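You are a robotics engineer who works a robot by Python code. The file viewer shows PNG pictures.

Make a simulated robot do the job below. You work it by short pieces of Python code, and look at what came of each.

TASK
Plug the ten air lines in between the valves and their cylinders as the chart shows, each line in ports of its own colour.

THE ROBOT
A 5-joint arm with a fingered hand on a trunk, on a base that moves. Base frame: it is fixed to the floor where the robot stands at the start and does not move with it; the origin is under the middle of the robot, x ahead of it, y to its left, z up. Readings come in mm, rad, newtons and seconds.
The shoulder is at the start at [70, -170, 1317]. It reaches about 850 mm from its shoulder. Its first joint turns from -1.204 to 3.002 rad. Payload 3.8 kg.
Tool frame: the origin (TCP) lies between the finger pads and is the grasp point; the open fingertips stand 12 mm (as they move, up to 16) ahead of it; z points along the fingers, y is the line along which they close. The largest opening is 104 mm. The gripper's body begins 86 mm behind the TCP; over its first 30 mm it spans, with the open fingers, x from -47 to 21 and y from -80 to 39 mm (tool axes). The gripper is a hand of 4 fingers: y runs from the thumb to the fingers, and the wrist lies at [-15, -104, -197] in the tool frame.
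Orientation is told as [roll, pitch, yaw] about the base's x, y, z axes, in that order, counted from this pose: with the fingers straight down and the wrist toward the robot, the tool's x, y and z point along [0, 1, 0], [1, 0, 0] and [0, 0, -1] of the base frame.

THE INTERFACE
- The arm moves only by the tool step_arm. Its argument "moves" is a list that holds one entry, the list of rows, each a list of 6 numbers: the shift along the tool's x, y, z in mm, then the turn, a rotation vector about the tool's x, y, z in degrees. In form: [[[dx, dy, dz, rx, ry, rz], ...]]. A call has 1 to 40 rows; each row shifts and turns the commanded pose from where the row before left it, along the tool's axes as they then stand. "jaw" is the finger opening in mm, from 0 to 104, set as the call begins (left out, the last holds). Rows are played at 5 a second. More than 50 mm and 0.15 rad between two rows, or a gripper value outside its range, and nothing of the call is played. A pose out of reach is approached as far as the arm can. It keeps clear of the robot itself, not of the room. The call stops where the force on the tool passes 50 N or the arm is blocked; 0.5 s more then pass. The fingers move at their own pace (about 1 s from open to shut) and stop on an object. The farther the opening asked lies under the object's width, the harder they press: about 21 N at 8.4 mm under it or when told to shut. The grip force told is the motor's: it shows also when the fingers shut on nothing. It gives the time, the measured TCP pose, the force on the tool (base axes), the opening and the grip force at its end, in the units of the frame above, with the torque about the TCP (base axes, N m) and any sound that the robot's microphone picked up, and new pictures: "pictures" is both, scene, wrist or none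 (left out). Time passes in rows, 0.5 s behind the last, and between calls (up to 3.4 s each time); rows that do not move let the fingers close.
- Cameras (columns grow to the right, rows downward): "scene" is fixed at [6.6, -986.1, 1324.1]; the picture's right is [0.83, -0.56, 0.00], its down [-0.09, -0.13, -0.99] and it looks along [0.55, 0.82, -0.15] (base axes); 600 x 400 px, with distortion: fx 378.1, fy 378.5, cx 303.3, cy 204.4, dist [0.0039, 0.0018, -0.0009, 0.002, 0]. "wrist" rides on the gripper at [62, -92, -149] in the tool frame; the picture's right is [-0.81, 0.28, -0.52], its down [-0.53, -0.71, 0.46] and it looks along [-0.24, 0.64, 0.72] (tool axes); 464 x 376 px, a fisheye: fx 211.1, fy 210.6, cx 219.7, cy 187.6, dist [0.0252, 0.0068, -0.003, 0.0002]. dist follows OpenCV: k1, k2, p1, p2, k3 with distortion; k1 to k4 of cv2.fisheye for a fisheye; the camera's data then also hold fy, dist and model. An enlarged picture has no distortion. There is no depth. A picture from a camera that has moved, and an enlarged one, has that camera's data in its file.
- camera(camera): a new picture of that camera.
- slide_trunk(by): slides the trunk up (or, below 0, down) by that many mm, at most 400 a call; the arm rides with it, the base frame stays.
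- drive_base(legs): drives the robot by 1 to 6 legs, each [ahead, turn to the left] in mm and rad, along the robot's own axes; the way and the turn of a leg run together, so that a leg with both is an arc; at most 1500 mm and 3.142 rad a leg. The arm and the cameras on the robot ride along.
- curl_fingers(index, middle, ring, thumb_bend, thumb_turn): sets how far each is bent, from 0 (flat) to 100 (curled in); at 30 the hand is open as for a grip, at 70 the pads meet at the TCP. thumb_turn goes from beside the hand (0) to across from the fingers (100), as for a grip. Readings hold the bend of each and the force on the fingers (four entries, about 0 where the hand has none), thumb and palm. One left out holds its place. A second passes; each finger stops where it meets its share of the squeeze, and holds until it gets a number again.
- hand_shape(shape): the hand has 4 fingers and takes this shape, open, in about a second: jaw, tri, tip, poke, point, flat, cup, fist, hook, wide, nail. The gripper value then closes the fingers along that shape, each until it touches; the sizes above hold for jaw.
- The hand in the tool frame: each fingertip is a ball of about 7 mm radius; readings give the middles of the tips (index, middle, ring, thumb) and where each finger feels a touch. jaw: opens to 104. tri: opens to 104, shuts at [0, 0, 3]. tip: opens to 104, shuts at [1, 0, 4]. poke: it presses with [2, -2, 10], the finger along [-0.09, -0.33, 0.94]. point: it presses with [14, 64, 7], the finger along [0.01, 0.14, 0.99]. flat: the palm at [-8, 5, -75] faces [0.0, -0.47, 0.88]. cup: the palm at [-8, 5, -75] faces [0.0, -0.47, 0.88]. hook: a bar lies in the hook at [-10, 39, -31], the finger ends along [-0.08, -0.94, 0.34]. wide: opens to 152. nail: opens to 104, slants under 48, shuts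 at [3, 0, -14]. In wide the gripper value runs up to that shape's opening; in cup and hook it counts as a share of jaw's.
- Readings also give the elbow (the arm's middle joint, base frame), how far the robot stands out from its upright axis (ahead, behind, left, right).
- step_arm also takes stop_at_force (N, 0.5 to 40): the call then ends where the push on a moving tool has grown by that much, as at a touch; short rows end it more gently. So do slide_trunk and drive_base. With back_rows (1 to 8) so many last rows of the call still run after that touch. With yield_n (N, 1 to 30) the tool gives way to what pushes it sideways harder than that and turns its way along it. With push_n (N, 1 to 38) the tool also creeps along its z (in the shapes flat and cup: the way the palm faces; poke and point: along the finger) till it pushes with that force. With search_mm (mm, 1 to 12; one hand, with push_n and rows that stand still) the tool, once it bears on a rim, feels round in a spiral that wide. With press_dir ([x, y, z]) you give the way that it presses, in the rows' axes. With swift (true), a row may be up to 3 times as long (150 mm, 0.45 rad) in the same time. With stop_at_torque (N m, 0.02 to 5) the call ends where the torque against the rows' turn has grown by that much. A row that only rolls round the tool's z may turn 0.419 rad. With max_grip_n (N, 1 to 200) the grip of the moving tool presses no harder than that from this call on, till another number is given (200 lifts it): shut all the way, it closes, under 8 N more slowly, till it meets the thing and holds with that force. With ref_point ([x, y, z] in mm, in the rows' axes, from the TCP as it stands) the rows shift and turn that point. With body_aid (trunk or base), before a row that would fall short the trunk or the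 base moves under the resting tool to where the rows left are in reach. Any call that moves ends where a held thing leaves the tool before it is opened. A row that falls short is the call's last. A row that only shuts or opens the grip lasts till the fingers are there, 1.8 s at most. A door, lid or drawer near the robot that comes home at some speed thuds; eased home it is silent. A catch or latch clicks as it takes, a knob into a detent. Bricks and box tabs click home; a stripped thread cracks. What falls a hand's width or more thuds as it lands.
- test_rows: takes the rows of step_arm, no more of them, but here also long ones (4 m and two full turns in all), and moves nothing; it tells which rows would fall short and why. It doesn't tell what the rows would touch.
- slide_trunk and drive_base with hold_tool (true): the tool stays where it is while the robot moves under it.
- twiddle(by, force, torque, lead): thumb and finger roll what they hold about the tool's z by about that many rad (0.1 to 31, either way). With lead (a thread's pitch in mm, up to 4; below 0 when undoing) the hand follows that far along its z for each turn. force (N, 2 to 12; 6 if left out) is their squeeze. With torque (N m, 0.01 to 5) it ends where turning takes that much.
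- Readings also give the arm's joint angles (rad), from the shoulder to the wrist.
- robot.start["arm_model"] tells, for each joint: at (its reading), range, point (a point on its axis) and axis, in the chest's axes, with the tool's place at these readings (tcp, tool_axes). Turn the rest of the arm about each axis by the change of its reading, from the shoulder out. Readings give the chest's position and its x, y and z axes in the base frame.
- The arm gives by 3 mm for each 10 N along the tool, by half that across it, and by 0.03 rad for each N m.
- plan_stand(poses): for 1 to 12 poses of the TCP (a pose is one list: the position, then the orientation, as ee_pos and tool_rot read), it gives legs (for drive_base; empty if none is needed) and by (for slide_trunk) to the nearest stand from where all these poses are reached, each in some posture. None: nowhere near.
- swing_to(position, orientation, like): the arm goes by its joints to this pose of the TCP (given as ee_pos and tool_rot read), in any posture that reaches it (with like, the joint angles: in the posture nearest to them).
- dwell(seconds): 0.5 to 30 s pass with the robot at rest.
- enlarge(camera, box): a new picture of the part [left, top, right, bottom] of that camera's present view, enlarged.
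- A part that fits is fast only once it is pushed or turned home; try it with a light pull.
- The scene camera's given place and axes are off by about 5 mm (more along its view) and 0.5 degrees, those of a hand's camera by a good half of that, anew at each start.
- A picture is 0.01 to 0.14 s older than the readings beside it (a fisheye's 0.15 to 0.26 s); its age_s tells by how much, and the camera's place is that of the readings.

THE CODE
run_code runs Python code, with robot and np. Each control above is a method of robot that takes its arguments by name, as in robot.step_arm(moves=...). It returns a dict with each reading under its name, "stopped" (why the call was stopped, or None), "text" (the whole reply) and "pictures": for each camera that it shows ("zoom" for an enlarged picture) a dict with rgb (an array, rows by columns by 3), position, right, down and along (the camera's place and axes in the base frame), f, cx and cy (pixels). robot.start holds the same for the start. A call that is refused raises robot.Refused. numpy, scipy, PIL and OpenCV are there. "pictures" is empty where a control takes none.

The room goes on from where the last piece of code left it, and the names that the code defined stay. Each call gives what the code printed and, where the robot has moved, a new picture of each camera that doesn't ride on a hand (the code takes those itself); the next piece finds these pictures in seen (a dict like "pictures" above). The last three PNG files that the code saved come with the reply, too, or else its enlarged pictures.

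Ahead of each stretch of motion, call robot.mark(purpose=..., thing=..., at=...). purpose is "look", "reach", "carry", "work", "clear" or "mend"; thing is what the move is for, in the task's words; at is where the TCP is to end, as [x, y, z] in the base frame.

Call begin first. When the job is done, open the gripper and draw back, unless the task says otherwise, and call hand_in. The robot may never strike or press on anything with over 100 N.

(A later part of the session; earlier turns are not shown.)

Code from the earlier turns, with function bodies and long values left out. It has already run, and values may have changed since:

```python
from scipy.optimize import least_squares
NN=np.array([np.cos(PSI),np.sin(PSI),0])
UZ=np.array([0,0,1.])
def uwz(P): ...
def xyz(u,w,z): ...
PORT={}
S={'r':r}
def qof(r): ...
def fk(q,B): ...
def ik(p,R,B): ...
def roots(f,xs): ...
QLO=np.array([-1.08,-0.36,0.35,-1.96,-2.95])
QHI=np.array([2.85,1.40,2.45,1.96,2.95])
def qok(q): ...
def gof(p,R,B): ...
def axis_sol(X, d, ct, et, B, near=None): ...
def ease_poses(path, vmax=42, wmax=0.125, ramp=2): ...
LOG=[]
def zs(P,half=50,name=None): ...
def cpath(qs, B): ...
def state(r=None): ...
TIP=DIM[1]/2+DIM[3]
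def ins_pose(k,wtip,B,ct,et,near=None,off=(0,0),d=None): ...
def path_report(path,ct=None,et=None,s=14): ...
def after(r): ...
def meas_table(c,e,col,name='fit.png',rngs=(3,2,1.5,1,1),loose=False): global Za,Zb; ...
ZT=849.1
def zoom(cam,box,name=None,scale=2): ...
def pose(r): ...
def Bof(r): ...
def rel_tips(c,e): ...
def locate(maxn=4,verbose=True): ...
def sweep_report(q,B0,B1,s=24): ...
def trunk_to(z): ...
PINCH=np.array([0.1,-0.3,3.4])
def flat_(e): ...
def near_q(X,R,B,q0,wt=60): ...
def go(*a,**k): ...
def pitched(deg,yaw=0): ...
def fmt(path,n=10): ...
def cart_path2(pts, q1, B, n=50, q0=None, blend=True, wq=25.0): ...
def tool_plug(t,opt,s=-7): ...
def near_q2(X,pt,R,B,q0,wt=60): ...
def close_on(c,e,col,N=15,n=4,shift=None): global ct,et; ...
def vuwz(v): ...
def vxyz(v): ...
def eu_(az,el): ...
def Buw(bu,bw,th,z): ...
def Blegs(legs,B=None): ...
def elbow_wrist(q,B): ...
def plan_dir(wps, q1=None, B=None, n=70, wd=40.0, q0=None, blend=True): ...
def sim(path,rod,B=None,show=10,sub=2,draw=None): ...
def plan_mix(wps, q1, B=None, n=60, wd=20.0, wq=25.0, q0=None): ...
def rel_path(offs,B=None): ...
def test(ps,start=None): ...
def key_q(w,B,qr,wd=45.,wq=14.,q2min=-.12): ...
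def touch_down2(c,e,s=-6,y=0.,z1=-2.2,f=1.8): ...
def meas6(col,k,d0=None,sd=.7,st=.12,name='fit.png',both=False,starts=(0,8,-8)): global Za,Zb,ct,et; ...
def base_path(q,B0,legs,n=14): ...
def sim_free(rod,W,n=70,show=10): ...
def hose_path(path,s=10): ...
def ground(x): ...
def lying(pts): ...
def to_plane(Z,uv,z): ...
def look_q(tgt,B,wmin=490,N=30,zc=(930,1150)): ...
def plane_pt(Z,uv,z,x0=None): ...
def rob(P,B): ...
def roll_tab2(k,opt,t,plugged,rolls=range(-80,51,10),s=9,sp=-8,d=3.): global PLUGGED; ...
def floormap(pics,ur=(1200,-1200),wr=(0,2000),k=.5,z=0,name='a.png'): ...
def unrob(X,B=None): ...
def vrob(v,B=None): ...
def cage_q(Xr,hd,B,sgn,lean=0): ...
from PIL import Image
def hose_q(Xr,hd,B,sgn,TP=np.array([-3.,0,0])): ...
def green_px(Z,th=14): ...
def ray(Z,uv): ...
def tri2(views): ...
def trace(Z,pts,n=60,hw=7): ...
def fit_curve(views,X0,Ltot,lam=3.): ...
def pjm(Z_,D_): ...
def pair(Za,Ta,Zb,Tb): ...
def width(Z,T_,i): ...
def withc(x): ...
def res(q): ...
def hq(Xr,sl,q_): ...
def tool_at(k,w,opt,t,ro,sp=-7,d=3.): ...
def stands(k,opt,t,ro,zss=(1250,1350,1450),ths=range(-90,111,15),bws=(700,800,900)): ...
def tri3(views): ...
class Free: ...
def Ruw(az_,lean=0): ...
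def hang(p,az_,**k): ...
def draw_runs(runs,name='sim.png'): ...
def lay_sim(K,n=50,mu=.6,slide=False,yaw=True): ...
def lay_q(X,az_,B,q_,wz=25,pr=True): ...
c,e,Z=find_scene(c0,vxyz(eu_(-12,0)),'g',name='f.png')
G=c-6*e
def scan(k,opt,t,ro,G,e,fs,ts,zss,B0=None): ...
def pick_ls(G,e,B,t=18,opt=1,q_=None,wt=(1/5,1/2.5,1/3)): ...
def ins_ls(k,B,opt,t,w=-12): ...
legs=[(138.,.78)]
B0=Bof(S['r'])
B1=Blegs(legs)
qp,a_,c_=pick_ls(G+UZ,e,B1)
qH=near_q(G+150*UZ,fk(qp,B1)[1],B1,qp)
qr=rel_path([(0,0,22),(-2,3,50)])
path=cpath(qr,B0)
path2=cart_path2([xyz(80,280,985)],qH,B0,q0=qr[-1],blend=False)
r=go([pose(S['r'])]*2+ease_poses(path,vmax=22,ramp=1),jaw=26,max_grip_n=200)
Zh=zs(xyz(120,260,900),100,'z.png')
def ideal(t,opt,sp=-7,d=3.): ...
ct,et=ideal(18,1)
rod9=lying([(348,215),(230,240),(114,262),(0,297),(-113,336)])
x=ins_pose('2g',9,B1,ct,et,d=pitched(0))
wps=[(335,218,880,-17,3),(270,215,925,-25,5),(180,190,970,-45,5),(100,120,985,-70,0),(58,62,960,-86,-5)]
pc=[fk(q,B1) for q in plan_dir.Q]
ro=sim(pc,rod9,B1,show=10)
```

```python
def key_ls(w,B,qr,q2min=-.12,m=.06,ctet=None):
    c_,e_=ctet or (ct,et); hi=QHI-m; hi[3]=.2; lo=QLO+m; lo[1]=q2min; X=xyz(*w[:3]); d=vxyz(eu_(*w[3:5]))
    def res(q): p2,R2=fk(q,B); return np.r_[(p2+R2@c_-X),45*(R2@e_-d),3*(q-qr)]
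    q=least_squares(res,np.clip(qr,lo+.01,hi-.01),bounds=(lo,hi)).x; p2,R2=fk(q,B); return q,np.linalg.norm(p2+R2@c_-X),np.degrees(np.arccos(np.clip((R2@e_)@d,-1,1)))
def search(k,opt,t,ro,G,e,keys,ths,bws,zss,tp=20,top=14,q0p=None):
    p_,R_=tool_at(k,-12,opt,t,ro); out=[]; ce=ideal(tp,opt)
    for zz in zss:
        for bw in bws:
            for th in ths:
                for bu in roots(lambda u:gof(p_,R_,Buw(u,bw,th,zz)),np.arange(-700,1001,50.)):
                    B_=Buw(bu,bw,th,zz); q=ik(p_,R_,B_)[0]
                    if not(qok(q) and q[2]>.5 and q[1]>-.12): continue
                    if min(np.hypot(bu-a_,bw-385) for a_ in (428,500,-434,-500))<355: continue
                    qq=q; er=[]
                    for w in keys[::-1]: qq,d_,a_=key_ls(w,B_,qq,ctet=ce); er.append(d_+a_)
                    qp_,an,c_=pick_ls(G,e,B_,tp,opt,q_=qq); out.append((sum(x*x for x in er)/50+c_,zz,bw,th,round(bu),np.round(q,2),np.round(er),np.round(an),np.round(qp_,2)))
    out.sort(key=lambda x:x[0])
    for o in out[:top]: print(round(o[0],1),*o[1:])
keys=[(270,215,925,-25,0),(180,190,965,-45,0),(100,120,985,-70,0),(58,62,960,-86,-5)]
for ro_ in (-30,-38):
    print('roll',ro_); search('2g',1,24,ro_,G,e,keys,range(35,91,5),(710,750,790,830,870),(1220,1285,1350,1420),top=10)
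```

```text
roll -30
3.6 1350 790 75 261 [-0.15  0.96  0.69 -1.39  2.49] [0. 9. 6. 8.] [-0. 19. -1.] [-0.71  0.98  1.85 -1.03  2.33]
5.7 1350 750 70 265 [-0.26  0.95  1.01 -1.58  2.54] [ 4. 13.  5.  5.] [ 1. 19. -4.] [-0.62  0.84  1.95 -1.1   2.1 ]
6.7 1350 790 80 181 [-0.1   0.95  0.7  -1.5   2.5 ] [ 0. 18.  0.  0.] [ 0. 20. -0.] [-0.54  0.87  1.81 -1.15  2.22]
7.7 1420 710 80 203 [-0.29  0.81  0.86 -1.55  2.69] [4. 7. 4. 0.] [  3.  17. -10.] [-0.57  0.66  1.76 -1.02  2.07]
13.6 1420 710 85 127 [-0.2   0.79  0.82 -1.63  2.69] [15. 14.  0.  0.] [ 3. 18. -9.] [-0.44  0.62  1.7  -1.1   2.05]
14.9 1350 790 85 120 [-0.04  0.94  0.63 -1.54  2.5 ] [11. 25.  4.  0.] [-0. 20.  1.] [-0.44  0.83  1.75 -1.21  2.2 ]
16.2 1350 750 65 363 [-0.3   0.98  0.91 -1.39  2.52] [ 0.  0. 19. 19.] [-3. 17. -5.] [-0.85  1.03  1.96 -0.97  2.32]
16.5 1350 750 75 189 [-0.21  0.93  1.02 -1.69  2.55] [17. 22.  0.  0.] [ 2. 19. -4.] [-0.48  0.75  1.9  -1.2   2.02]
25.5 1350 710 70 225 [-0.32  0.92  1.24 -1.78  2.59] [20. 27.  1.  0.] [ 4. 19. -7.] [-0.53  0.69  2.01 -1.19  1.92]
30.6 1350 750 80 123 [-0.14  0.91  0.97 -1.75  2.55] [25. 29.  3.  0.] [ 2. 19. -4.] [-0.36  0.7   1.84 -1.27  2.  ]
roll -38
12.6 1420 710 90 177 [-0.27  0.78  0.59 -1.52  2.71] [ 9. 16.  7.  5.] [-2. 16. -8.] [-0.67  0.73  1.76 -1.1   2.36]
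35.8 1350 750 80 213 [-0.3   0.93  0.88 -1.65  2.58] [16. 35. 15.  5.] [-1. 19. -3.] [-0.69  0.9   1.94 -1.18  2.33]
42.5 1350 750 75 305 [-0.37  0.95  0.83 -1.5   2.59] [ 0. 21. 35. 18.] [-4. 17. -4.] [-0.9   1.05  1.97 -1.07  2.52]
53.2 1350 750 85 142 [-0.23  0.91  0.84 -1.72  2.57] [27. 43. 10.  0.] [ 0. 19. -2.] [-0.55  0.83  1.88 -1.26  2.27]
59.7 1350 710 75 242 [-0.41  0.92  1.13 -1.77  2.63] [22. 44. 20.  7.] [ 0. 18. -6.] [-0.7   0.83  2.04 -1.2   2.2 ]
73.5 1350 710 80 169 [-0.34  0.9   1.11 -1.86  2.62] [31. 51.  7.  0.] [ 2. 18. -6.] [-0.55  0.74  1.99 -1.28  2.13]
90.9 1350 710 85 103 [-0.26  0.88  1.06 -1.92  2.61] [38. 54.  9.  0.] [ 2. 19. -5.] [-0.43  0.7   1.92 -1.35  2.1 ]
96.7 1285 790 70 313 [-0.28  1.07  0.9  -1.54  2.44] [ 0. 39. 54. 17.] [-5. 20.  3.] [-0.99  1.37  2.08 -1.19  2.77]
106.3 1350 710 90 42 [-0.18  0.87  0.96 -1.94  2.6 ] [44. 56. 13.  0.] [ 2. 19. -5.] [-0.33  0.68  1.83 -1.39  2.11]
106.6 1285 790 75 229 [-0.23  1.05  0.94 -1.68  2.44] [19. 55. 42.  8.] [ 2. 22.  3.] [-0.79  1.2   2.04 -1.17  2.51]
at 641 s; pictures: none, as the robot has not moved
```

```python
legs=[(78.,.925)]; B0=Bof(S['r']); Bm=B0.copy(); Bm[3]=1350; B1=Blegs(legs,Bm); print(uwz(np.r_[B1[:2],0]),np.degrees(B1[2]))
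qp,a_,c_=pick_ls(G+UZ,e,B1,20); print(qp,a_,ins_ls('2g',B1,1,24),ins_ls('2g',B1,1,24,w=-20),ins_ls('2g',B1,1,24,w=9))
ct,et=ideal(20,1); x=ins_pose('2g',9,B1,ct,et,d=pitched(4)); print(np.degrees(x[0]),x[1])
wps=[(335,218,880,-17,3),(270,215,925,-25,3),(180,190,965,-45,0),(100,120,982,-70,0),(58,62,958,-86,-3)]
plan_mix(wps,x[1],B1,n=40,q0=qp); pc=[fk(q,B1) for q in plan_dir.Q]; ro=sim(pc,rod9,B1,show=10); hose_path(pc); print(np.round(ro.x[::3]).astype(int).tolist())
qH=near_q(G+110*UZ,fk(qp,B1)[1],B1,qp); print(qH,uwz(fk(qH,Bm)[0])); 
path2=cart_path2([],qH,Bm,blend=False); fmt(path2,6); path_report(path2,s=100); hose_path(path2,s=30); print(cart_path2.Q.min(0),cart_path2.Q.max(0)); sweep_report(qH,Bm,B1,s=100); hose_path(base_path(qH,Bm,legs)[0],s=100)
```

```text
[264.87 789.07   0.  ] 74.68403095029421
[-0.72  0.99  1.86 -1.03  2.34] [-0.46 19.36 -1.26] [(-30, [-0.16, 0.96, 0.69, -1.39, 2.49])] [(-29, [-0.11, 0.97, 0.64, -1.34, 2.47])] [(-33, [-0.25, 0.95, 0.82, -1.5, 2.54])]
-32.284644658266906 [-0.21  0.95  0.77 -1.5   2.54]
   [349, 215, 854] az,el -17 0 M(y,z) [8, 4] far ([-116, 337, 856], 160) q [-0.72, 0.99, 1.86, -1.03, 2.34] elbow z 1190
   [322, 218, 893] az,el -20 -7 M(y,z) [1, 20] far ([-137, 341, 856], 160) q [-0.82, 1.12, 2.01, -1.3, 2.42] elbow z 1227
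   [278, 215, 920] az,el -29 -11 M(y,z) [-7, 25] far ([-166, 345, 856], 166) q [-0.86, 1.15, 2.09, -1.58, 2.47] elbow z 1237
   [237, 209, 942] az,el -40 -13 M(y,z) [-16, 25] far ([-182, 345, 856], 179) q [-0.87, 1.14, 2.09, -1.8, 2.5] elbow z 1235
   [196, 196, 959] az,el -51 -13 M(y,z) [-23, 22] far ([-186, 345, 856], -170) q [-0.85, 1.12, 2.03, -1.96, 2.52] elbow z 1230
   [159, 177, 970] az,el -54 -12 M(y,z) [-30, 13] far ([-189, 345, 856], -164) q [-0.94, 1.17, 1.96, -1.96, 2.6] elbow z 1248
   [125, 147, 978] az,el -60 -9 M(y,z) [-32, 9] far ([-191, 346, 856], -163) q [-0.91, 1.17, 1.81, -1.96, 2.62] elbow z 1245
   [95, 114, 981] az,el -71 -4 M(y,z) [-29, 10] far ([-194, 347, 856], -166) q [-0.75, 1.11, 1.57, -1.96, 2.57] elbow z 1219
   [68, 77, 969] az,el -92 0 M(y,z) [-17, 19] far ([-195, 350, 856], -178) q [-0.34, 1.01, 1.09, -1.92, 2.47] elbow z 1169
   [52, 51, 942] az,el -92 2 M(y,z) [-7, 3] far ([-196, 351, 856], 178) q [-0.25, 0.99, 0.89, -1.71, 2.48] elbow z 1160
   [46, 39, 905] az,el -89 4 M(y,z) [47, -88] far ([-197, 352, 856], 170) q [-0.21, 0.95, 0.77, -1.5, 2.54] elbow z 1149
   max M [47. 88.] hose-arm 128
[[378, 206, 854], [340, 206, 896], [282, 196, 924], [225, 177, 948], [177, 153, 963], [131, 111, 975], [85, 65, 976], [53, 26, 952]]
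min clr wall 26 table 2 plugs 18 tip w min 9 z min 854
   hand-hose {'4bAb': (-10, 26, 113, 38)}
[[46, 39, 905], [47, 97, 915], [47, 146, 936], [38, 199, 934], [18, 247, 918], [-13, 285, 895], [-54, 313, 875], [-103, 333, 862], [-155, 345, 856], [-210, 354, 856]]
[-0.95  1.4   2.19 -1.49  2.8 ] [-197.93  435.78  952.57]
    [[112, 264, 999], [62, 292, 994], [12, 321, 988], [-39, 350, 983], [-89, 378, 977], [-139, 407, 972], [-189, 436, 967], [-195, 439, 966]]
min clr wall 181 table 98 plugs 99
   hand-hose {}
[-0.95  0.23  1.89 -1.75  0.45] [ 0.33  1.4   2.25 -1.43  2.8 ]
sweep clr [146.  98.  99.] from [-198.  436.  953.] to [343. 213. 953.]
   hand-hose {}
at 641 s; pictures: none, as the robot has not moved
```

```python
q0=qof(S['r']); print(uwz(fk(q0,B1)[0]), [np.round(uwz(j)) for j in elbow_wrist(q0,B1)]); sweep_report(q0,Bm,B1,s=100)
for nm,uv in (('peg',(426,268)),('pegtop',(426,210))): print(nm,np.round(uwz(plane_pt(Zh,np.array(uv)/2,849,xyz(500,100,849)[:2]))))
Zn=zoom('scene',[110,190,290,300],'z.png')
qh=near_q(G+32*UZ,fk(qp,B1)[1],B1,qp)
path2=cart_path2([xyz(400,240,950)],qh,B1,q0=q0,blend=False); fmt(path2,8); path_report(path2,s=30); hose_path(path2,s=30); print(cart_path2.Q[::7])
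```

```text
[664.59 356.64 985.21] [array([ 293.,  670., 1350.]), array([ 268.,  606., 1350.]), array([ 365.,  485., 1047.]), array([ 597.,  407., 1193.]), array([ 616.,  386., 1145.])]
sweep clr [158. 136.  99.] from [110. 266. 985.] to [665. 357. 985.]
peg [530. 110. 849.]
pegtop [664.  25. 849.]
    [[667, 357, 999], [618, 335, 997], [571, 313, 993], [527, 294, 987], [486, 276, 978], [447, 259, 967], [411, 244, 954], [377, 231, 933], [347, 219, 895], [342, 217, 888]]
min clr wall 166 table 33 plugs 99
   hand-hose {}
[[ 0.33  0.23  1.89 -1.73  0.45]
 [ 0.19  0.36  2.03 -1.75  0.64]
 [ 0.01  0.52  2.14 -1.68  0.94]
 [-0.2   0.71  2.2  -1.57  1.29]
 [-0.41  0.9   2.21 -1.47  1.66]
 [-0.6   1.07  2.19 -1.39  2.02]
 [-0.76  1.18  2.12 -1.3   2.33]
 [-0.84  1.15  1.96 -1.07  2.53]]
at 641 s; pictures: z.png
```

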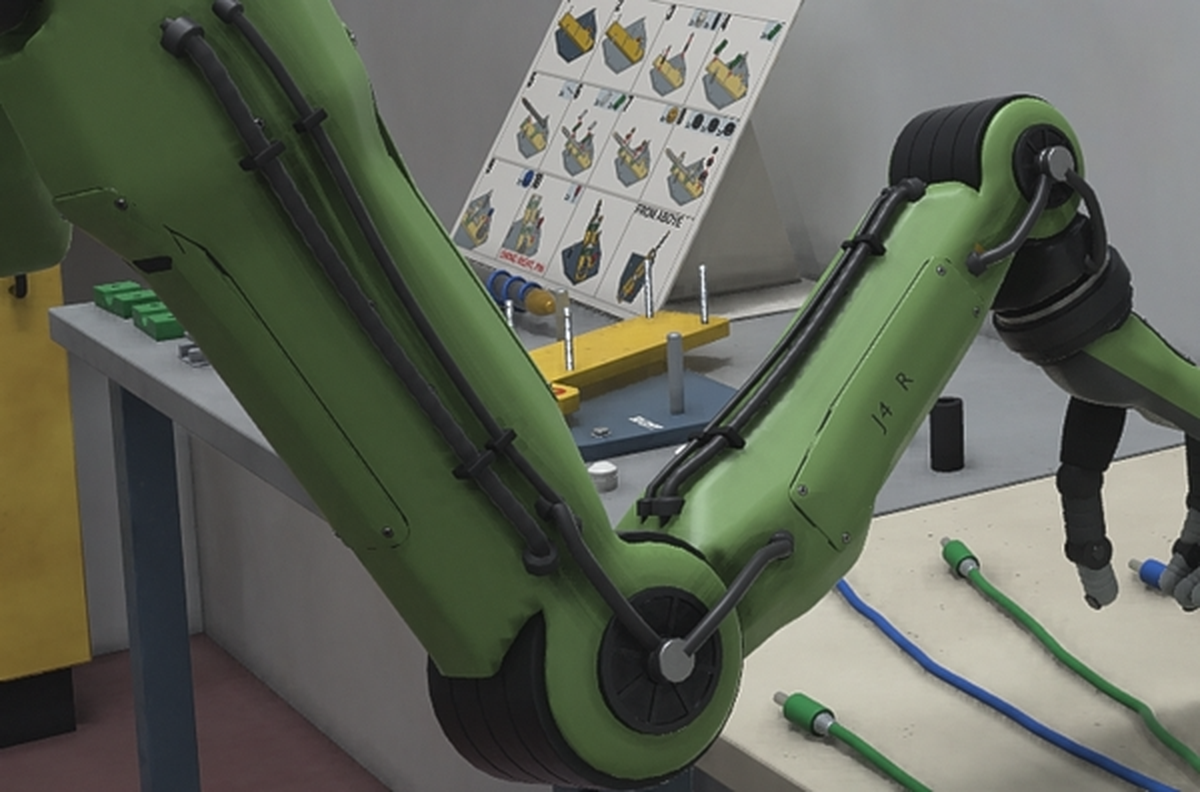

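```python
robot.mark(purpose='reach',thing='plug of the green air line for valve 2',at=[float(x) for x in G])
r=trunk_to(1352); assert r['stopped'] is None
r=after(robot.hand_shape(shape='nail')); assert r['stopped'] is None
B0=Bof(S['r']); B1=Blegs(legs); qp,a_,c_=pick_ls(G+UZ,e,B1,20,q_=qp); qH=near_q(G+75*UZ,fk(qp,B1)[1],B1,qp); qH=np.minimum(qH,[9,1.3,9,9,2.7]); print(qH,uwz(fk(qH,B1)[0]))
path2=cart_path2([],qH,B0); path_report(path2,s=60); ps=ease_poses(path2,vmax=55,wmax=.2,ramp=2); print(len(ps))
r=go(ps,swift=True,jaw=21); assert r['stopped'] is None
r=after(robot.drive_base(legs=[[float(a),float(b)] for a,b in legs])); assert r['stopped'] is None
B1=Bof(S['r']); qp,a_,c_=pick_ls(G+UZ,e,B1,20,q_=qp); print(qp,a_,ins_ls('2g',B1,1,24)); qh=near_q(G+30*UZ,fk(qp,B1)[1],B1,qp)
r=go(ease_poses(cart_path2([],qh,B1),vmax=30,wmax=.12,ramp=2),jaw=21); locate()
c,e=meas_table(c,e,'g',rngs=(6,5,4,3,2,1.5,1,1))
```

```text
t 641.9 stop: None uwz [110.36 264.99 983.52] F(u,w,z) [-0.51 -0.95  0.8 ] w 26.4 gf 0.0 q [ 0.33  0.23  1.89 -1.74  0.45] zs 1348.8 {}
   B [5.445, 55.578, 0.378, 1347.357]
t 642.8 stop: None uwz [109.86 263.24 983.29] F(u,w,z) [-0.3  -0.87 -0.8 ] w 97.9 gf 0.1 q [ 0.33  0.23  1.89 -1.74  0.45] zs 1348.9 {}
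   B [7.236, 55.269, 0.378, 1347.126]
[-1.    1.3   2.11 -1.27  2.7 ] [318.01 234.27 896.87]
min clr wall 192 table 56 plugs 99
10
t 648.0 stop: None uwz [-196.16  468.71  899.82] F(u,w,z) [ 0.77 -0.29  0.  ] w 21.0 gf 0.0 q [-1.    1.3   2.11 -1.27  2.7 ] zs 1351.2 {}
   err(u,w,z) [-1.62  0.79  2.95] deg [ 0.08 -0.1   0.08] 10 rows
t 650.9 stop: None uwz [316.92 234.88 897.63] F(u,w,z) [0.84 0.31 0.6 ] w 21.5 gf 0.0 q [-0.99  1.29  2.11 -1.28  2.69] zs 1349.9 {}
   B [56.702, 109.145, 1.303, 1347.661]
[-0.72  0.99  1.87 -1.04  2.33] [-0.42 19.41 -1.18] [(-31, [-0.17, 0.97, 0.72, -1.41, 2.49])]
t 652.9 stop: None uwz [345.04 213.61 872.44] F(u,w,z) [ 0.21 -0.83 -0.1 ] w 21.5 gf 0.1 q [-0.83  1.14  1.96 -1.08  2.51] zs 1349.9 {}
   err(u,w,z) [ 0.53 -2.62  0.14] deg [-0.12 -0.07  0.08] 4 rows
   locate ['Bb', '1g', '1b', '2g'] corr(u,w,z) [-1.11  0.48  0.57] res 0.07 read- [0.6 2.  2.1] fk- [0.7 2.8 1.8]
  fit c [616.61 258.11 856.19] uwz [349.85 214.82 856.19] e(u,w,z) [0.96, -0.275, 0.058] n [54, 46] med 0.13 sd [0.2  0.11 0.23 0.33 0.47]
at 653 s; pictures: scene, fit.png
```

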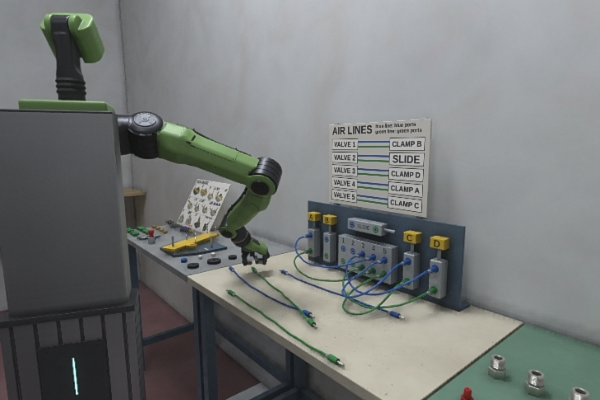

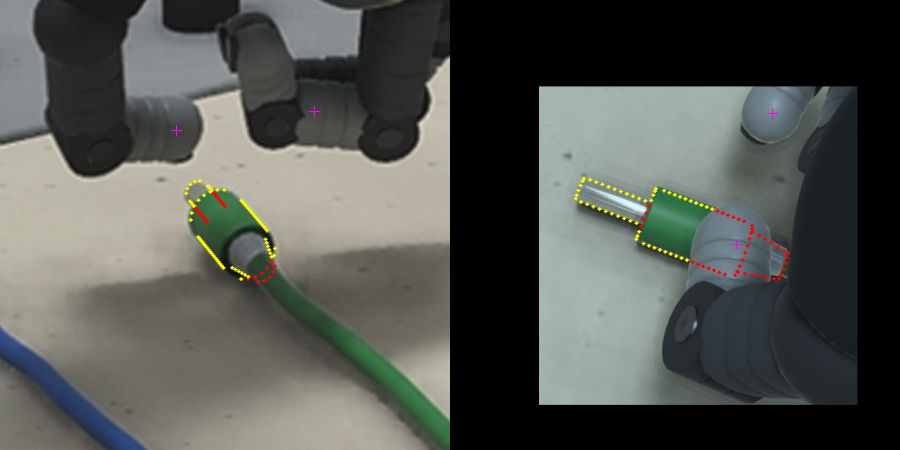

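```python
def angs(R,e,opt=1):
    e=flat_(e); b=R@np.array([opt*1.,0,0]); tt=np.degrees(np.arctan2(b[2],-R[2,2])); d_=R@tool_plug(tt,opt)[1]; y=np.degrees(np.arctan2(np.cross(e,d_)[2],e@d_)); return np.round([y,tt,np.degrees(np.arcsin(R[2,1]))],1)
print(angs(pose(S['r'])[1],e))
B=Bof(S['r']); m=np.array(S['r']['fingertips'])[[0,3]].mean(0); q=near_q2(c-6*e,m,pose(S['r'])[1],B,qof(S['r'])); print(q,angs(fk(q,B)[1],e)); print(pick_ls(c-6*e,e,B,20,q_=qp))
```

```text
[-1.  20.4 -0. ]
[-0.71  0.97  1.86 -1.04  2.31] [-1.1 19.5 -1.3]
(array([-0.71,  0.98,  1.86, -1.03,  2.31]), array([-0.42, 19.36, -1.31]), np.float64(0.13259402410834445))
at 653 s; pictures: none, as the robot has not moved
```

```python
T=touch_down2(c,e,s=-6); c2,e2=meas_table(c,e,'g'); print(rel_tips(c2,e2).round(1))
```

```text
t 656.0 stop: stopped in row 13: the force on the tool changed by as much as was asked; the commanded pose now lies on the row's line, as far along as the tool got uwz [349.01 217.01 841.87] F(u,w,z) [-0.38  0.24  1.4 ] w 21.5 gf 0.1 q [-0.7   0.97  1.86 -1.04  2.32] zs 1349.9 {}
   err(u,w,z) [2.52 1.48 1.91] deg [ 0.16 -0.16 -0.3 ] 13 rows
   tips [2.6, 17.6, -14.0] [1.9, -18.2, -14.7] ff [1.1, 0.0, 0.0, 0.0, 0.0, 0.1] bend [72.0, 93.0, 95.0, 50.0, 100.0] touch [[-2.3, 21.1, -7.6], None, None, None] T [0.01, -0.06, -0.01]
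   locate ['Bg', 'Bb', '1b', '2b'] corr(u,w,z) [-2.03 -0.36  0.37] res 0.08 read- [-0.2  1.8  0.7] fk- [1.1 2.6 1.2]
   tips [[-6.3, -16.9, 0.0], [-6.1, 18.9, 1.3]]
  fit c [615.73 257.95 856.69] uwz [349.8  215.72 856.69] e(u,w,z) [0.963, -0.267, 0.04] n [29, 76] med 0.05 sd [0.13 0.07 0.19 0.26 0.37]
[[ -6.1 -17.6  -0.6]
 [ -5.7  18.1   0.7]]
at 656 s; pictures: scene, fit.png
```

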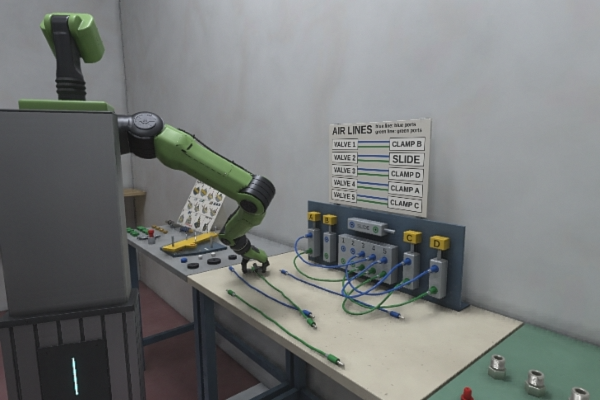

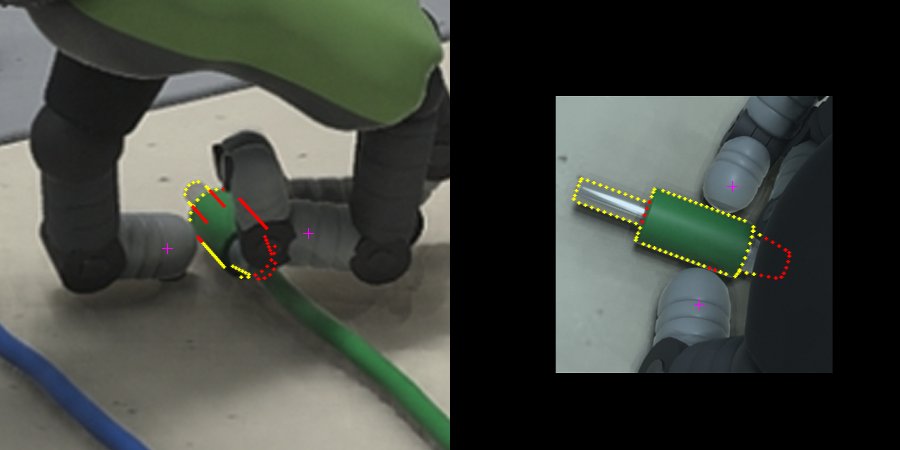

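```python
c,e=close_on(c2,e2,'g',N=16)
```

```text
t 657.8 stop: None uwz [349.52 217.38 841.7 ] F(u,w,z) [-0.36  0.34  1.  ] w 10.1 gf 7.1 q [-0.7   0.97  1.87 -1.04  2.32] zs 1349.9 {}
   err(u,w,z) [ 2.8   0.6  -0.53] deg [0.11 0.01 0.01] 4 rows
   tips [2.9, 10.7, -13.9] [3.3, -13.1, -15.2] ff [6.1, 0.0, 0.0, 0.1, 6.0, 0.1] bend [74.0, 100.0, 100.0, 50.0, 100.0] touch [[3.6, 6.3, -14.2], None, None, [3.4, -8.1, -14.8]] T [0.0, 0.01, -0.02]
   locate ['Bg', 'Bb', '1b', '2b'] corr(u,w,z) [-2.16 -0.09  0.48] res 0.14 read- [0.1 1.9 0.6] fk- [0.2 1.6 1. ]
  fit c [614.38 258.41 856.99] uwz [350.4  217.   856.99] e(u,w,z) [0.962, -0.269, 0.054] n [23, 62] med 0.06 sd [0.15 0.08 0.21 0.32 0.44]
   s,y,d [-5.2  0.4  0.2] et [ 0.96 -0.03  0.28] [[-5.6, -11.4, -0.8], [-4.8, 12.3, 1.2]]
at 658 s; pictures: scene, fit.png
```

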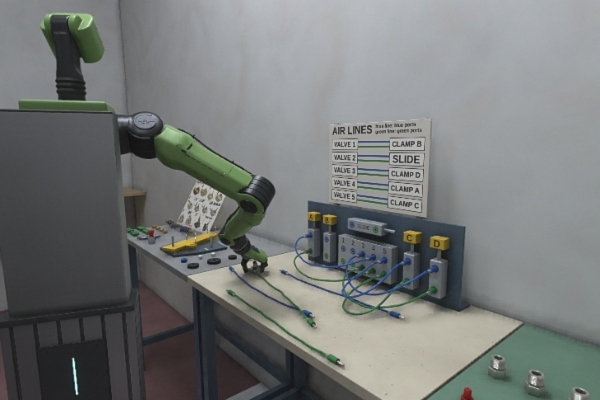

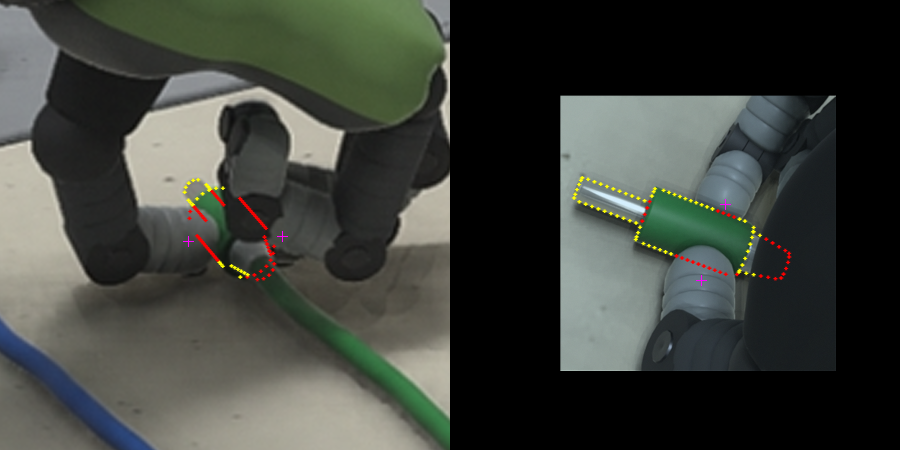

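```python
r=go([pose(S['r'])]*2,jaw=17); state()
c,e=close_on(c,e,'g',N=16)
```

```text
t 659.1 stop: None uwz [349.51 217.47 841.71] F(u,w,z) [0.25 0.48 1.3 ] w 17.2 gf 0.1 q [-0.7   0.97  1.87 -1.04  2.32] zs 1349.9 {}
   err(u,w,z) [ 2.35  0.02 -0.43] deg [ 0.07 -0.05 -0.  ] 2 rows
   tips [3.1, 14.8, -13.7] [3.2, -16.6, -15.8] ff [0.4, 0.1, 0.0, 0.1, 0.0, 0.0] bend [73.0, 94.0, 96.0, 50.0, 100.0] touch [[-2.5, 17.8, -7.8], None, None, None] T [0.0, -0.03, 0.01]
t 660.7 stop: None uwz [349.51 217.38 841.7 ] F(u,w,z) [-0.13 -1.19 -0.1 ] w 9.9 gf 6.9 q [-0.7   0.97  1.87 -1.04  2.32] zs 1349.9 {}
   err(u,w,z) [ 0.01 -0.1  -0.01] deg [0.   0.   0.01] 4 rows
   tips [2.4, 11.2, -14.1] [3.5, -12.9, -15.5] ff [5.7, 0.0, 0.0, 0.0, 5.5, 0.0] bend [74.0, 99.0, 100.0, 50.0, 100.0] touch [[3.1, 6.8, -13.5], None, None, [2.7, -7.9, -14.7]] T [-0.01, -0.04, -0.03]
   locate ['Bg', 'Bb', '1b', '2b'] corr(u,w,z) [-2.18 -0.07  0.52] res 0.13 read- [0.1 2.  0.5] fk- [0.2 1.6 1. ]
  fit c [614.15 258.19 857.04] uwz [350.21 217.26 857.04] e(u,w,z) [0.964, -0.262, 0.041] n [21, 64] med 0.06 sd [0.16 0.08 0.22 0.32 0.47]
   s,y,d [-5.2 -0.   0.3] et [ 0.95 -0.04  0.3 ] [[-6.0, -12.0, -0.8], [-4.4, 12.0, 1.4]]
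at 661 s; pictures: scene, fit.png
```

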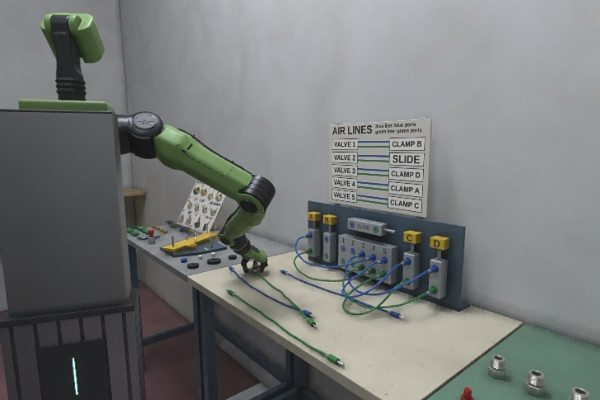

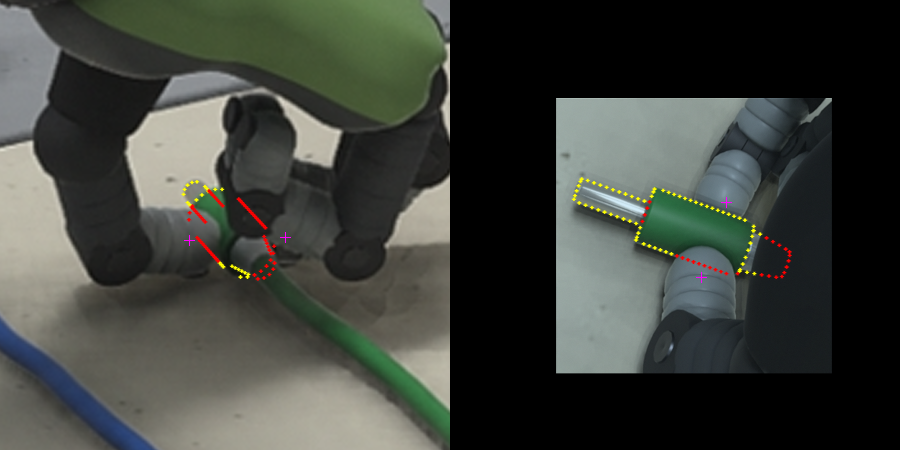

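```python
prev=None
for i,r_ in enumerate(LOG):
    if r_.get('shape')=='nail':
        w_=r_['gripper_width']
        if prev is not None and w_<12 and (prev['gripper_width']>=12 or (i>1 and LOG[i-2]['gripper_width']>=12)):
            p_,R_=pose(r_); ft=np.array(r_['fingertips'])[[0,3]]; tz=[round(float((p_+R_@f_)[2]-ZT),1) for f_ in ft]
            print(i,r_['clock'],'w',w_,'gf',r_['grasp_force'],'ff',r_['finger forces'],'tips',ft.tolist(),'h',tz,'roll',round(float(np.degrees(np.arcsin(R_[2,1]))),1),'t',round(float(np.degrees(np.arcsin(R_[2,0]))),1),'Fz',r_['contact_force'][2],'prevw',prev['gripper_width'])
    prev=r_
print(S['r']['text'][:1500])
```

```text
151 329.0 w 9.5 gf 16.4 ff [15.4, 0.0, 0.0, 0.0, 13.3, 0.0] tips [[3.4, 10.6, -13.9], [1.8, -14.0, -14.7]] h [7.7, 9.3] roll 0.0 t -42.1 Fz 2.1 prevw 23.3
152 332.2 w 8.2 gf 7.8 ff [6.6, 0.0, 0.0, 0.0, 6.8, 0.1] tips [[4.4, 11.3, -13.4], [4.8, -14.2, -15.7]] h [76.0, 91.6] roll -36.7 t -49.4 Fz -0.2 prevw 9.5
162 353.8 w 8.6 gf 16.2 ff [13.0, 0.0, 0.1, 0.0, 13.0, 0.0] tips [[2.8, 10.7, -13.8], [3.7, -13.2, -16.0]] h [6.4, 8.9] roll -0.3 t 11.9 Fz -0.2 prevw 20.5
163 359.9 w 8.2 gf 18.1 ff [15.2, 0.0, 0.0, 0.0, 15.3, 0.0] tips [[4.1, 9.6, -13.5], [3.7, -13.2, -16.0]] h [520.2, 520.8] roll -3.9 t 76.7 Fz -0.4 prevw 8.6
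175 404.1 w 8.7 gf 15.9 ff [12.9, 0.0, 0.0, 0.0, 12.9, 0.0] tips [[3.1, 10.4, -14.3], [1.7, -13.4, -15.8]] h [7.2, 8.4] roll -0.4 t 17.0 Fz 0.2 prevw 20.8
176 408.4 w 8.0 gf 19.4 ff [16.7, 0.0, 0.0, 0.1, 16.5, 0.1] tips [[4.2, 9.9, -14.2], [1.7, -13.4, -15.8]] h [116.0, 128.0] roll -29.6 t 18.5 Fz 0.7 prevw 8.7
183 423.6 w 9.3 gf 15.9 ff [13.2, 0.1, 0.0, 0.0, 13.3, 0.0] tips [[3.5, 10.8, -13.9], [3.2, -13.2, -16.5]] h [7.9, 10.2] roll 0.1 t 17.3 Fz 0.4 prevw 22.3
184 428.9 w 8.3 gf 19.5 ff [15.4, 0.1, 0.0, 0.1, 15.2, 0.0] tips [[4.0, 9.9, -14.3], [3.2, -13.2, -16.5]] h [439.0, 443.6] roll -11.1 t 62.7 Fz -0.1 prevw 9.3
197 460.5 w 0.0 gf 8.3 ff [0.0, 0.1, 0.0, 0.1, 0.0, 0.0] tips [[3.9, 4.0, -12.9], [3.0, -11.1, -13.5]] h [17.2, 18.0] roll 0.1 t -18.9 Fz 0.0 prevw 26.5
200 463.6 w 2.0 gf 0.1 ff [0.0, 0.0, 0.0, 0.1, 0.0, 0.0] tips [[4.4, 5.6, -12.8], [2.2, -10.9, -14.6]] h [11.1, 13.5] roll -0.3 t -18.6 Fz 0.2 prevw 23.1
201 466.2 w 0.0 gf 8.4 ff [0.0, 0.0, 0.0, 0.1, 0.0, 0.0] tips [[4.3, 3.0, -13.2], [2.6, -5.5, -14.0]] h [153.9, 154.1] roll 8.9 t -26.5 Fz -0.2 prevw 2.0
206 477.9 w 9.6 gf 7.5 ff [5.5, 0.1, 0.0, 0.0, 5.5, 0.0] tips [[3.0, 10.9, -14.0], [3.5, -13.6, -13.9]] h [7.3, 7.3] roll 0.1 t 15.0 Fz -0.1 prevw 21.1
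207 480.5 w 9.1 gf 8.9 ff [7.4, 0.0, 0.0, 0.1, 7.4, 0.0] tips [[3.0, 10.9, -14.0], [3.4, -12.9, -16.0]] h [164.4, 165.0] roll 3.4 t 29.2 Fz 0.0 prevw 9.6
234 536.2 w 9.4 gf 12.3 ff [9.0, 0.0, 0.0, 0.1, 7.3, 0.0] tips [[3.6, 10.8, -13.9], [2.9, -14.1, -15.5]] h [8.3, 9.8] roll 0.3 t -47.0 Fz 2.7 prevw 21.0
235 537.5 w 9.1 gf 7.0 ff [9.9, 0.0, 0.0, 0.0, 8.7, 0.0] tips [[3.6, 10.8, -13.9], [2.9, -14.1, -15.5]] h [9.2, 10.7] roll 0.3 t -47.1 Fz 2.1 prevw 9.4
241 547.6 w 10.2 gf 6.7 ff [5.8, 0.0, 0.0, 0.0, 6.3, 0.0] tips [[2.7, 10.9, -14.3], [2.0, -13.6, -15.1]] h [9.9, 9.7] roll 3.0 t -45.2 Fz 0.8 prevw 20.7
243 550.9 w 10.2 gf 17.0 ff [13.7, 0.0, 0.1, 0.1, 16.3, 0.1] tips [[2.6, 11.0, -14.2], [0.6, -14.0, -14.7]] h [8.9, 9.3] roll 3.0 t -45.1 Fz 2.4 prevw 17.2
244 553.2 w 8.0 gf 8.4 ff [7.8, 0.1, 0.0, 0.1, 7.6, 0.0] tips [[2.5, 10.4, -13.3], [2.7, -13.5, -14.5]] h [150.3, 147.4] roll 7.9 t -59.5 Fz -0.1 prevw 10.2
270 657.8 w 10.1 gf 7.1 ff [6.1, 0.0, 0.0, 0.1, 6.0, 0.1] tips [[2.9, 10.7, -13.9], [3.3, -13.1, -15.2]] h [6.8, 8.8] roll -1.5 t 19.6 Fz 1.0 prevw 21.5
272 660.7 w 9.9 gf 6.9 ff [5.7, 0.0, 0.0, 0.0, 5.5, 0.0] tips [[2.4, 11.2, -14.1], [3.5, -12.9, -15.5]] h [6.9, 9.2] roll -1.5 t 19.6 Fz -0.1 prevw 17.2
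clock: 660.7
ee_pos: [614.4, 257.1, 842.7]
tool_rot: [0.339, 0.024, -0.197]
contact_force: [1.2, 0.0, -0.1]
mean force: [0.19, 0.08, 0.75]
torque: [-0.01, -0.04, -0.03]
gripper_width: 9.9
grasp_force: 6.9
shape: nail
bend: [74.0, 99.0, 100.0, 50.0, 100.0]
finger forces: [5.7, 0.0, 0.0, 0.0, 5.5, 0.0]
fingertips: [[2.4, 11.2, -14.1], [-7.9, -4.0, -56.1], [-24.9, -6.5, -63.1], [3.5, -12.9, -15.5]]
touch: [[3.1, 6.8, -13.5], -, -, [2.7, -7.9, -14.7]]
joint angles: [-0.705, 0.97, 0.0, 1.866, 0.0, -1.044, 2.316]
elbow: [483.3, -40.2, 1185.2]
joints allow a turn about the tool's z of: [0.0, 0.0]
trunk travel left (down, up): [-803.0, 137.0]
robot x, y, heading: [59.8, 111.0, 1.301]
stands out: [302.0, 272.0, 309.0, 556.0]
chest position: [57.4, 111.3, 1349.9]
chest axes: [[0.2654, 0.9641, 0.0], [-0.9641, 0.2654, 0.0003], [0.0002, -0.0001, 1.0]]
at 661 s; pictures: none, as the robot has not moved
```

```python
for i in list(range(205,228))+list(range(183,192)):
    r_=LOG[i]; print(i,r_['clock'],np.round(uwz(pose(r_)[0])),'w',r_['gripper_width'],'gf',r_['grasp_force'],'ff',r_['finger forces'],'F',np.round(vuwz(np.array(r_['contact_force'])),1),r_.get('heard'),(r_['stopped'] or '')[:30])
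```

```text
205 475.8 [151. 230. 842.] w 21.1 gf 0.0 ff [0.0, 0.0, 0.0, 0.1, 0.8, 0.1] F [-0.  -0.4  0.4] None stopped in row 13: the force o
206 477.9 [151. 229. 842.] w 9.6 gf 7.5 ff [5.5, 0.1, 0.0, 0.0, 5.5, 0.0] F [ 0.5  0.3 -0.1] None 
207 480.5 [158. 158. 999.] w 9.1 gf 8.9 ff [7.4, 0.0, 0.0, 0.1, 7.4, 0.0] F [-0.5  0.5  0. ] None 
208 482.4 [ -94.  187. 1001.] w 9.0 gf 8.7 ff [7.1, 0.0, 0.1, 0.1, 7.8, 0.1] F [ 0.5  1.4 -0.5] None 
209 491.9 [-89.  45. 934.] w 7.6 gf 8.7 ff [7.8, 0.0, 0.0, 0.1, 7.5, 0.1] F [ 0.1  0.6 -0.4] None 
210 494.2 [-90.  28. 942.] w 7.8 gf 15.3 ff [13.4, 0.0, 0.0, 0.0, 13.9, 0.1] F [ 1.5  1.7 -0.1] None stopped in row 8: the force on
211 495.7 [-88.  15. 941.] w 6.7 gf 21.1 ff [20.4, 0.1, 0.0, 0.1, 18.3, 0.0] F [-1.1 15.9 -1.7] snap 
212 496.8 [-88.  15. 943.] w 6.1 gf 20.3 ff [15.2, 0.1, 0.0, 0.1, 16.4, 0.0] F [ 0.7 -4.5 -0.7] None 
213 500.7 [ -63.  102. 1013.] w 20.9 gf 0.1 ff [0.0, 0.0, 0.1, 0.0, 0.0, 0.0] F [0.5 0.7 0.5] None 
214 502.3 [ -63.  101. 1014.] w 0.1 gf 0.0 ff [0.0, 0.1, 0.0, 0.0, 0.0, 0.0] F [ 0.1 -0.3  0.7] None 
215 503.6 [ -63.  101. 1014.] w 109.0 gf 0.1 ff [0.1, 0.0, 0.1, 0.0, 0.1, 0.1] F [0.3 0.5 0.1] None 
216 504.1 [ -63.  101. 1014.] w 127.0 gf 0.2 ff [0.1, 0.0, 0.0, 0.0, 0.0, 0.0] F [-0.4  1.3  0.4] None 
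217 507.8 [-62.  86. 949.] w 137.9 gf 2.5 ff [0.0, 0.1, 0.1, 0.1, 4.6, 0.0] F [ 1.4  5.1 -0.5] None stopped in row 10: the force o
218 508.8 [-64.  86. 948.] w 139.8 gf 0.1 ff [0.0, 0.0, 0.0, 0.1, 0.0, 0.1] F [-0.8  0.7 -0.9] None 
219 509.4 [-65.  86. 948.] w 138.6 gf 0.1 ff [0.0, 0.1, 0.1, 0.0, 0.0, 0.0] F [0.1 0.6 0.3] None 
220 510.0 [-65.  86. 948.] w 138.5 gf 0.1 ff [0.0, 0.0, 0.0, 0.1, 0.1, 0.0] F [-0.1 -0.5  0. ] None 
221 510.6 [-65.  85. 950.] w 138.5 gf 0.1 ff [0.0, 0.1, 0.0, 0.1, 0.0, 0.0] F [-0.5  0.3  0.5] None 
222 511.9 [-65.  86. 948.] w 126.3 gf 0.1 ff [0.1, 0.0, 0.0, 0.0, 0.0, 0.1] F [ 0.1  0.2 -0.3] None 
223 512.7 [-65.  85. 950.] w 124.0 gf 0.1 ff [0.1, 0.0, 0.0, 0.0, 0.0, 0.0] F [-0.3  0.1 -0.3] None 
224 514.8 [-54.  82. 915.] w 124.1 gf 0.0 ff [0.0, 0.0, 0.0, 0.1, 0.0, 0.1] F [-0.5 -0.   1.5] None 
225 516.7 [-52.  68. 911.] w 125.5 gf 1.4 ff [2.4, 0.1, 0.1, 0.0, 0.0, 0.0] F [-1.   7.7 -0.6] None 
226 518.0 [-50.  60. 910.] w 126.9 gf 1.1 ff [2.5, 0.0, 0.1, 0.0, 0.0, 0.0] F [-2.2  8.4  0.2] None 
227 519.0 [-59.  63. 911.] w 125.0 gf 0.0 ff [0.0, 0.0, 0.0, 0.0, 0.1, 0.1] F [0.9 3.6 0.9] None stopped in row 4: the held thi
183 423.6 [371.  92. 843.] w 9.3 gf 15.9 ff [13.2, 0.1, 0.0, 0.0, 13.3, 0.0] F [-0.5  0.7  0.4] None 
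184 428.9 [ 399.  215. 1280.] w 8.3 gf 19.5 ff [15.4, 0.1, 0.0, 0.1, 15.2, 0.0] F [-0.2  0.4 -0.1] None 
185 436.9 [-181.   46.  951.] w 7.9 gf 18.9 ff [14.5, 0.1, 0.1, 0.0, 14.9, 0.0] F [1.4 0.  0.5] None 
186 438.6 [-178.   37.  953.] w 7.9 gf 19.0 ff [15.3, 0.1, 0.0, 0.0, 14.8, 0.0] F [-0.6  3.3  0. ] None stopped in row 6: the force on
187 440.8 [-184.   38.  956.] w 7.9 gf 19.1 ff [15.5, 0.0, 0.0, 0.1, 15.0, 0.0] F [-0.4  3.7  0. ] None stopped in row 6: the force on
188 442.4 [-185.   37.  953.] w 7.8 gf 18.9 ff [16.3, 0.1, 0.0, 0.1, 15.7, 0.0] F [-0.3  4.8  0. ] None stopped in row 6: the force on
189 443.9 [-186.   42.  954.] w 8.0 gf 19.3 ff [15.0, 0.0, 0.1, 0.1, 15.1, 0.0] F [0.2 1.1 0.1] None 
190 444.8 [-187.   43.  954.] w 8.0 gf 19.0 ff [14.9, 0.0, 0.1, 0.1, 15.0, 0.1] F [-0.1  0.3 -0.7] None 
191 446.9 [-183.   30.  960.] w 7.9 gf 18.9 ff [15.2, 0.0, 0.0, 0.1, 14.8, 0.0] F [-1.3 -1.3 -1.1] None stopped in row 7: the force on
at 661 s; pictures: none, as the robot has not moved
```

```python
B1=Bof(S['r']); ctm,etm=ct.copy(),et.copy()
x=ins_pose('2g',9,B1,ct,et,d=pitched(4)); print(np.degrees(x[0]),x[1])
qa=key_q((52,52,952,-90,2),B1,x[1])
wps=[(340,219,882,-17,2),(275,216,925,-25,0),(185,192,962,-45,-5),(105,125,980,-68,-4),(64,74,972,-86,0)]
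pa=plan_mix(wps,qa,B1,n=50); ro=sim(pa,rod9,B1,show=10); hose_path(pa); print(plan_dir.Q.min(0),plan_dir.Q.max(0))
ps=ease_poses(pa,vmax=26,wmax=.1,ramp=2); print(len(ps),test(ps)[:100])
```

```text
-31.538522235383095 [-0.12  0.94  0.68 -1.49  2.5 ]
    [ 52.  52. 952.] [ 0.   -1.    0.04] [-0.24  0.99  0.9  -1.74  2.47]
   [350, 217, 857] az,el -15 2 M(y,z) [7, 1] far ([-115, 336, 856], 160) q [-0.7, 0.97, 1.87, -1.04, 2.32] elbow z 1183
   [328, 219, 894] az,el -17 -3 M(y,z) [2, 19] far ([-132, 340, 856], 160) q [-0.79, 1.09, 2.01, -1.3, 2.38] elbow z 1216
   [288, 217, 918] az,el -25 -9 M(y,z) [-4, 25] far ([-162, 345, 856], 164) q [-0.83, 1.12, 2.08, -1.56, 2.42] elbow z 1227
   [249, 212, 937] az,el -34 -12 M(y,z) [-13, 25] far ([-182, 347, 856], 173) q [-0.83, 1.12, 2.09, -1.76, 2.44] elbow z 1226
   [212, 202, 953] az,el -45 -14 M(y,z) [-20, 24] far ([-189, 347, 856], -175) q [-0.8, 1.09, 2.03, -1.94, 2.45] elbow z 1219
   [177, 187, 963] az,el -49 -14 M(y,z) [-28, 17] far ([-193, 347, 856], -167) q [-0.88, 1.14, 1.98, -1.96, 2.5] elbow z 1235
   [144, 163, 972] az,el -53 -13 M(y,z) [-32, 12] far ([-196, 347, 856], -165) q [-0.91, 1.17, 1.88, -1.96, 2.54] elbow z 1243
   [115, 134, 978] az,el -61 -10 M(y,z) [-33, 10] far ([-198, 349, 856], -165) q [-0.84, 1.14, 1.71, -1.96, 2.53] elbow z 1232
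   [88, 105, 978] az,el -72 -5 M(y,z) [-29, 11] far ([-201, 351, 856], -171) q [-0.65, 1.08, 1.46, -1.96, 2.49] elbow z 1203
   [65, 75, 972] az,el -92 0 M(y,z) [-17, 21] far ([-203, 353, 856], 177) q [-0.29, 1.01, 1.03, -1.93, 2.44] elbow z 1166
   [52, 52, 952] az,el -89 2 M(y,z) [-16, 15] far ([-203, 354, 856], 175) q [-0.24, 0.99, 0.9, -1.74, 2.47] elbow z 1162
   max M [33. 26.] hose-arm 131
[[380, 209, 858], [350, 208, 897], [298, 201, 920], [249, 187, 940], [203, 168, 954], [162, 139, 965], [123, 101, 973], [83, 63, 974], [54, 27, 960]]
min clr wall 26 table 1 plugs 26 tip w min 21 z min 858
   hand-hose {'4bAb': (6, 26, 105, 48)}
[-0.91  0.97  0.9  -1.96  2.32] [-0.24  1.17  2.09 -1.04  2.54]
23 every row is in reach
fingertips at the last pose, as now bent (base frame): [[809.0, -28.0, 960.0],
at 661 s; pictures: scene
```

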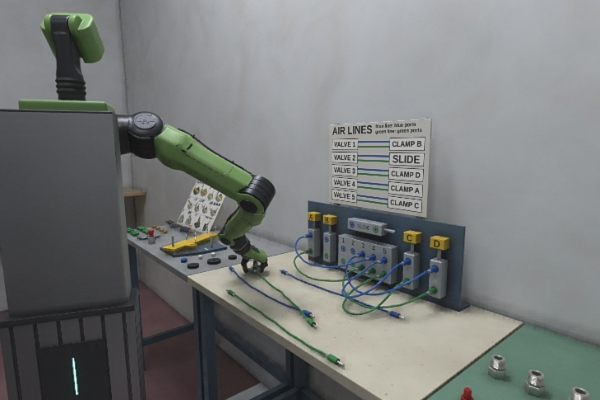

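```python
robot.mark(purpose='carry',thing='green air line to valve 2',at=[float(v) for v in x[2]])
r=go(ps); state(); locate()
if not r['stopped']: c,e=meas6('g','2g',d0=2.5,sd=1.2,starts=(0,))
Image.fromarray(robot.camera(camera='wrist')['pictures']['wrist']['rgb']).resize((928,752)).save('w.png')
Zh=zs(xyz(0,170,930),100,'z.png')
```

```text
t 666.3 stop: None uwz [ 43.51  54.9  942.21] F(u,w,z) [ 0.11  0.09 -0.3 ] w 8.6 gf 7.6 q [-0.25  1.    0.9  -1.74  2.46] zs 1349.9 {}
   err(u,w,z) [ 1.9  -0.08  1.06] deg [-0.05  0.12  0.37] 23 rows
   tips [3.5, 11.2, -13.6] [3.0, -12.5, -15.1] ff [6.8, 0.0, 0.1, 0.0, 6.9, 0.0] bend [74.0, 100.0, 100.0, 50.0, 100.0] touch [[3.5, 5.4, -13.7], None, None, [2.8, -8.4, -15.1]] T [0.0, -0.02, -0.01]
   locate ['Bb', 'Bg', '1b', '1g'] corr(u,w,z) [-0.78 -0.12 -0.54] res 0.04 read- [0.5 1.2 0.6] fk- [0.8 1.1 1.5]
   et [ 0.99 -0.13  0.02] e [ 0.26 -0.95  0.19] off-axis 18.5 s,y,d [-5.   0.7  2.5] TIP [13.88 21.68 51.19]
at 667 s; pictures: scene, fit.png, w.png, z.png
```

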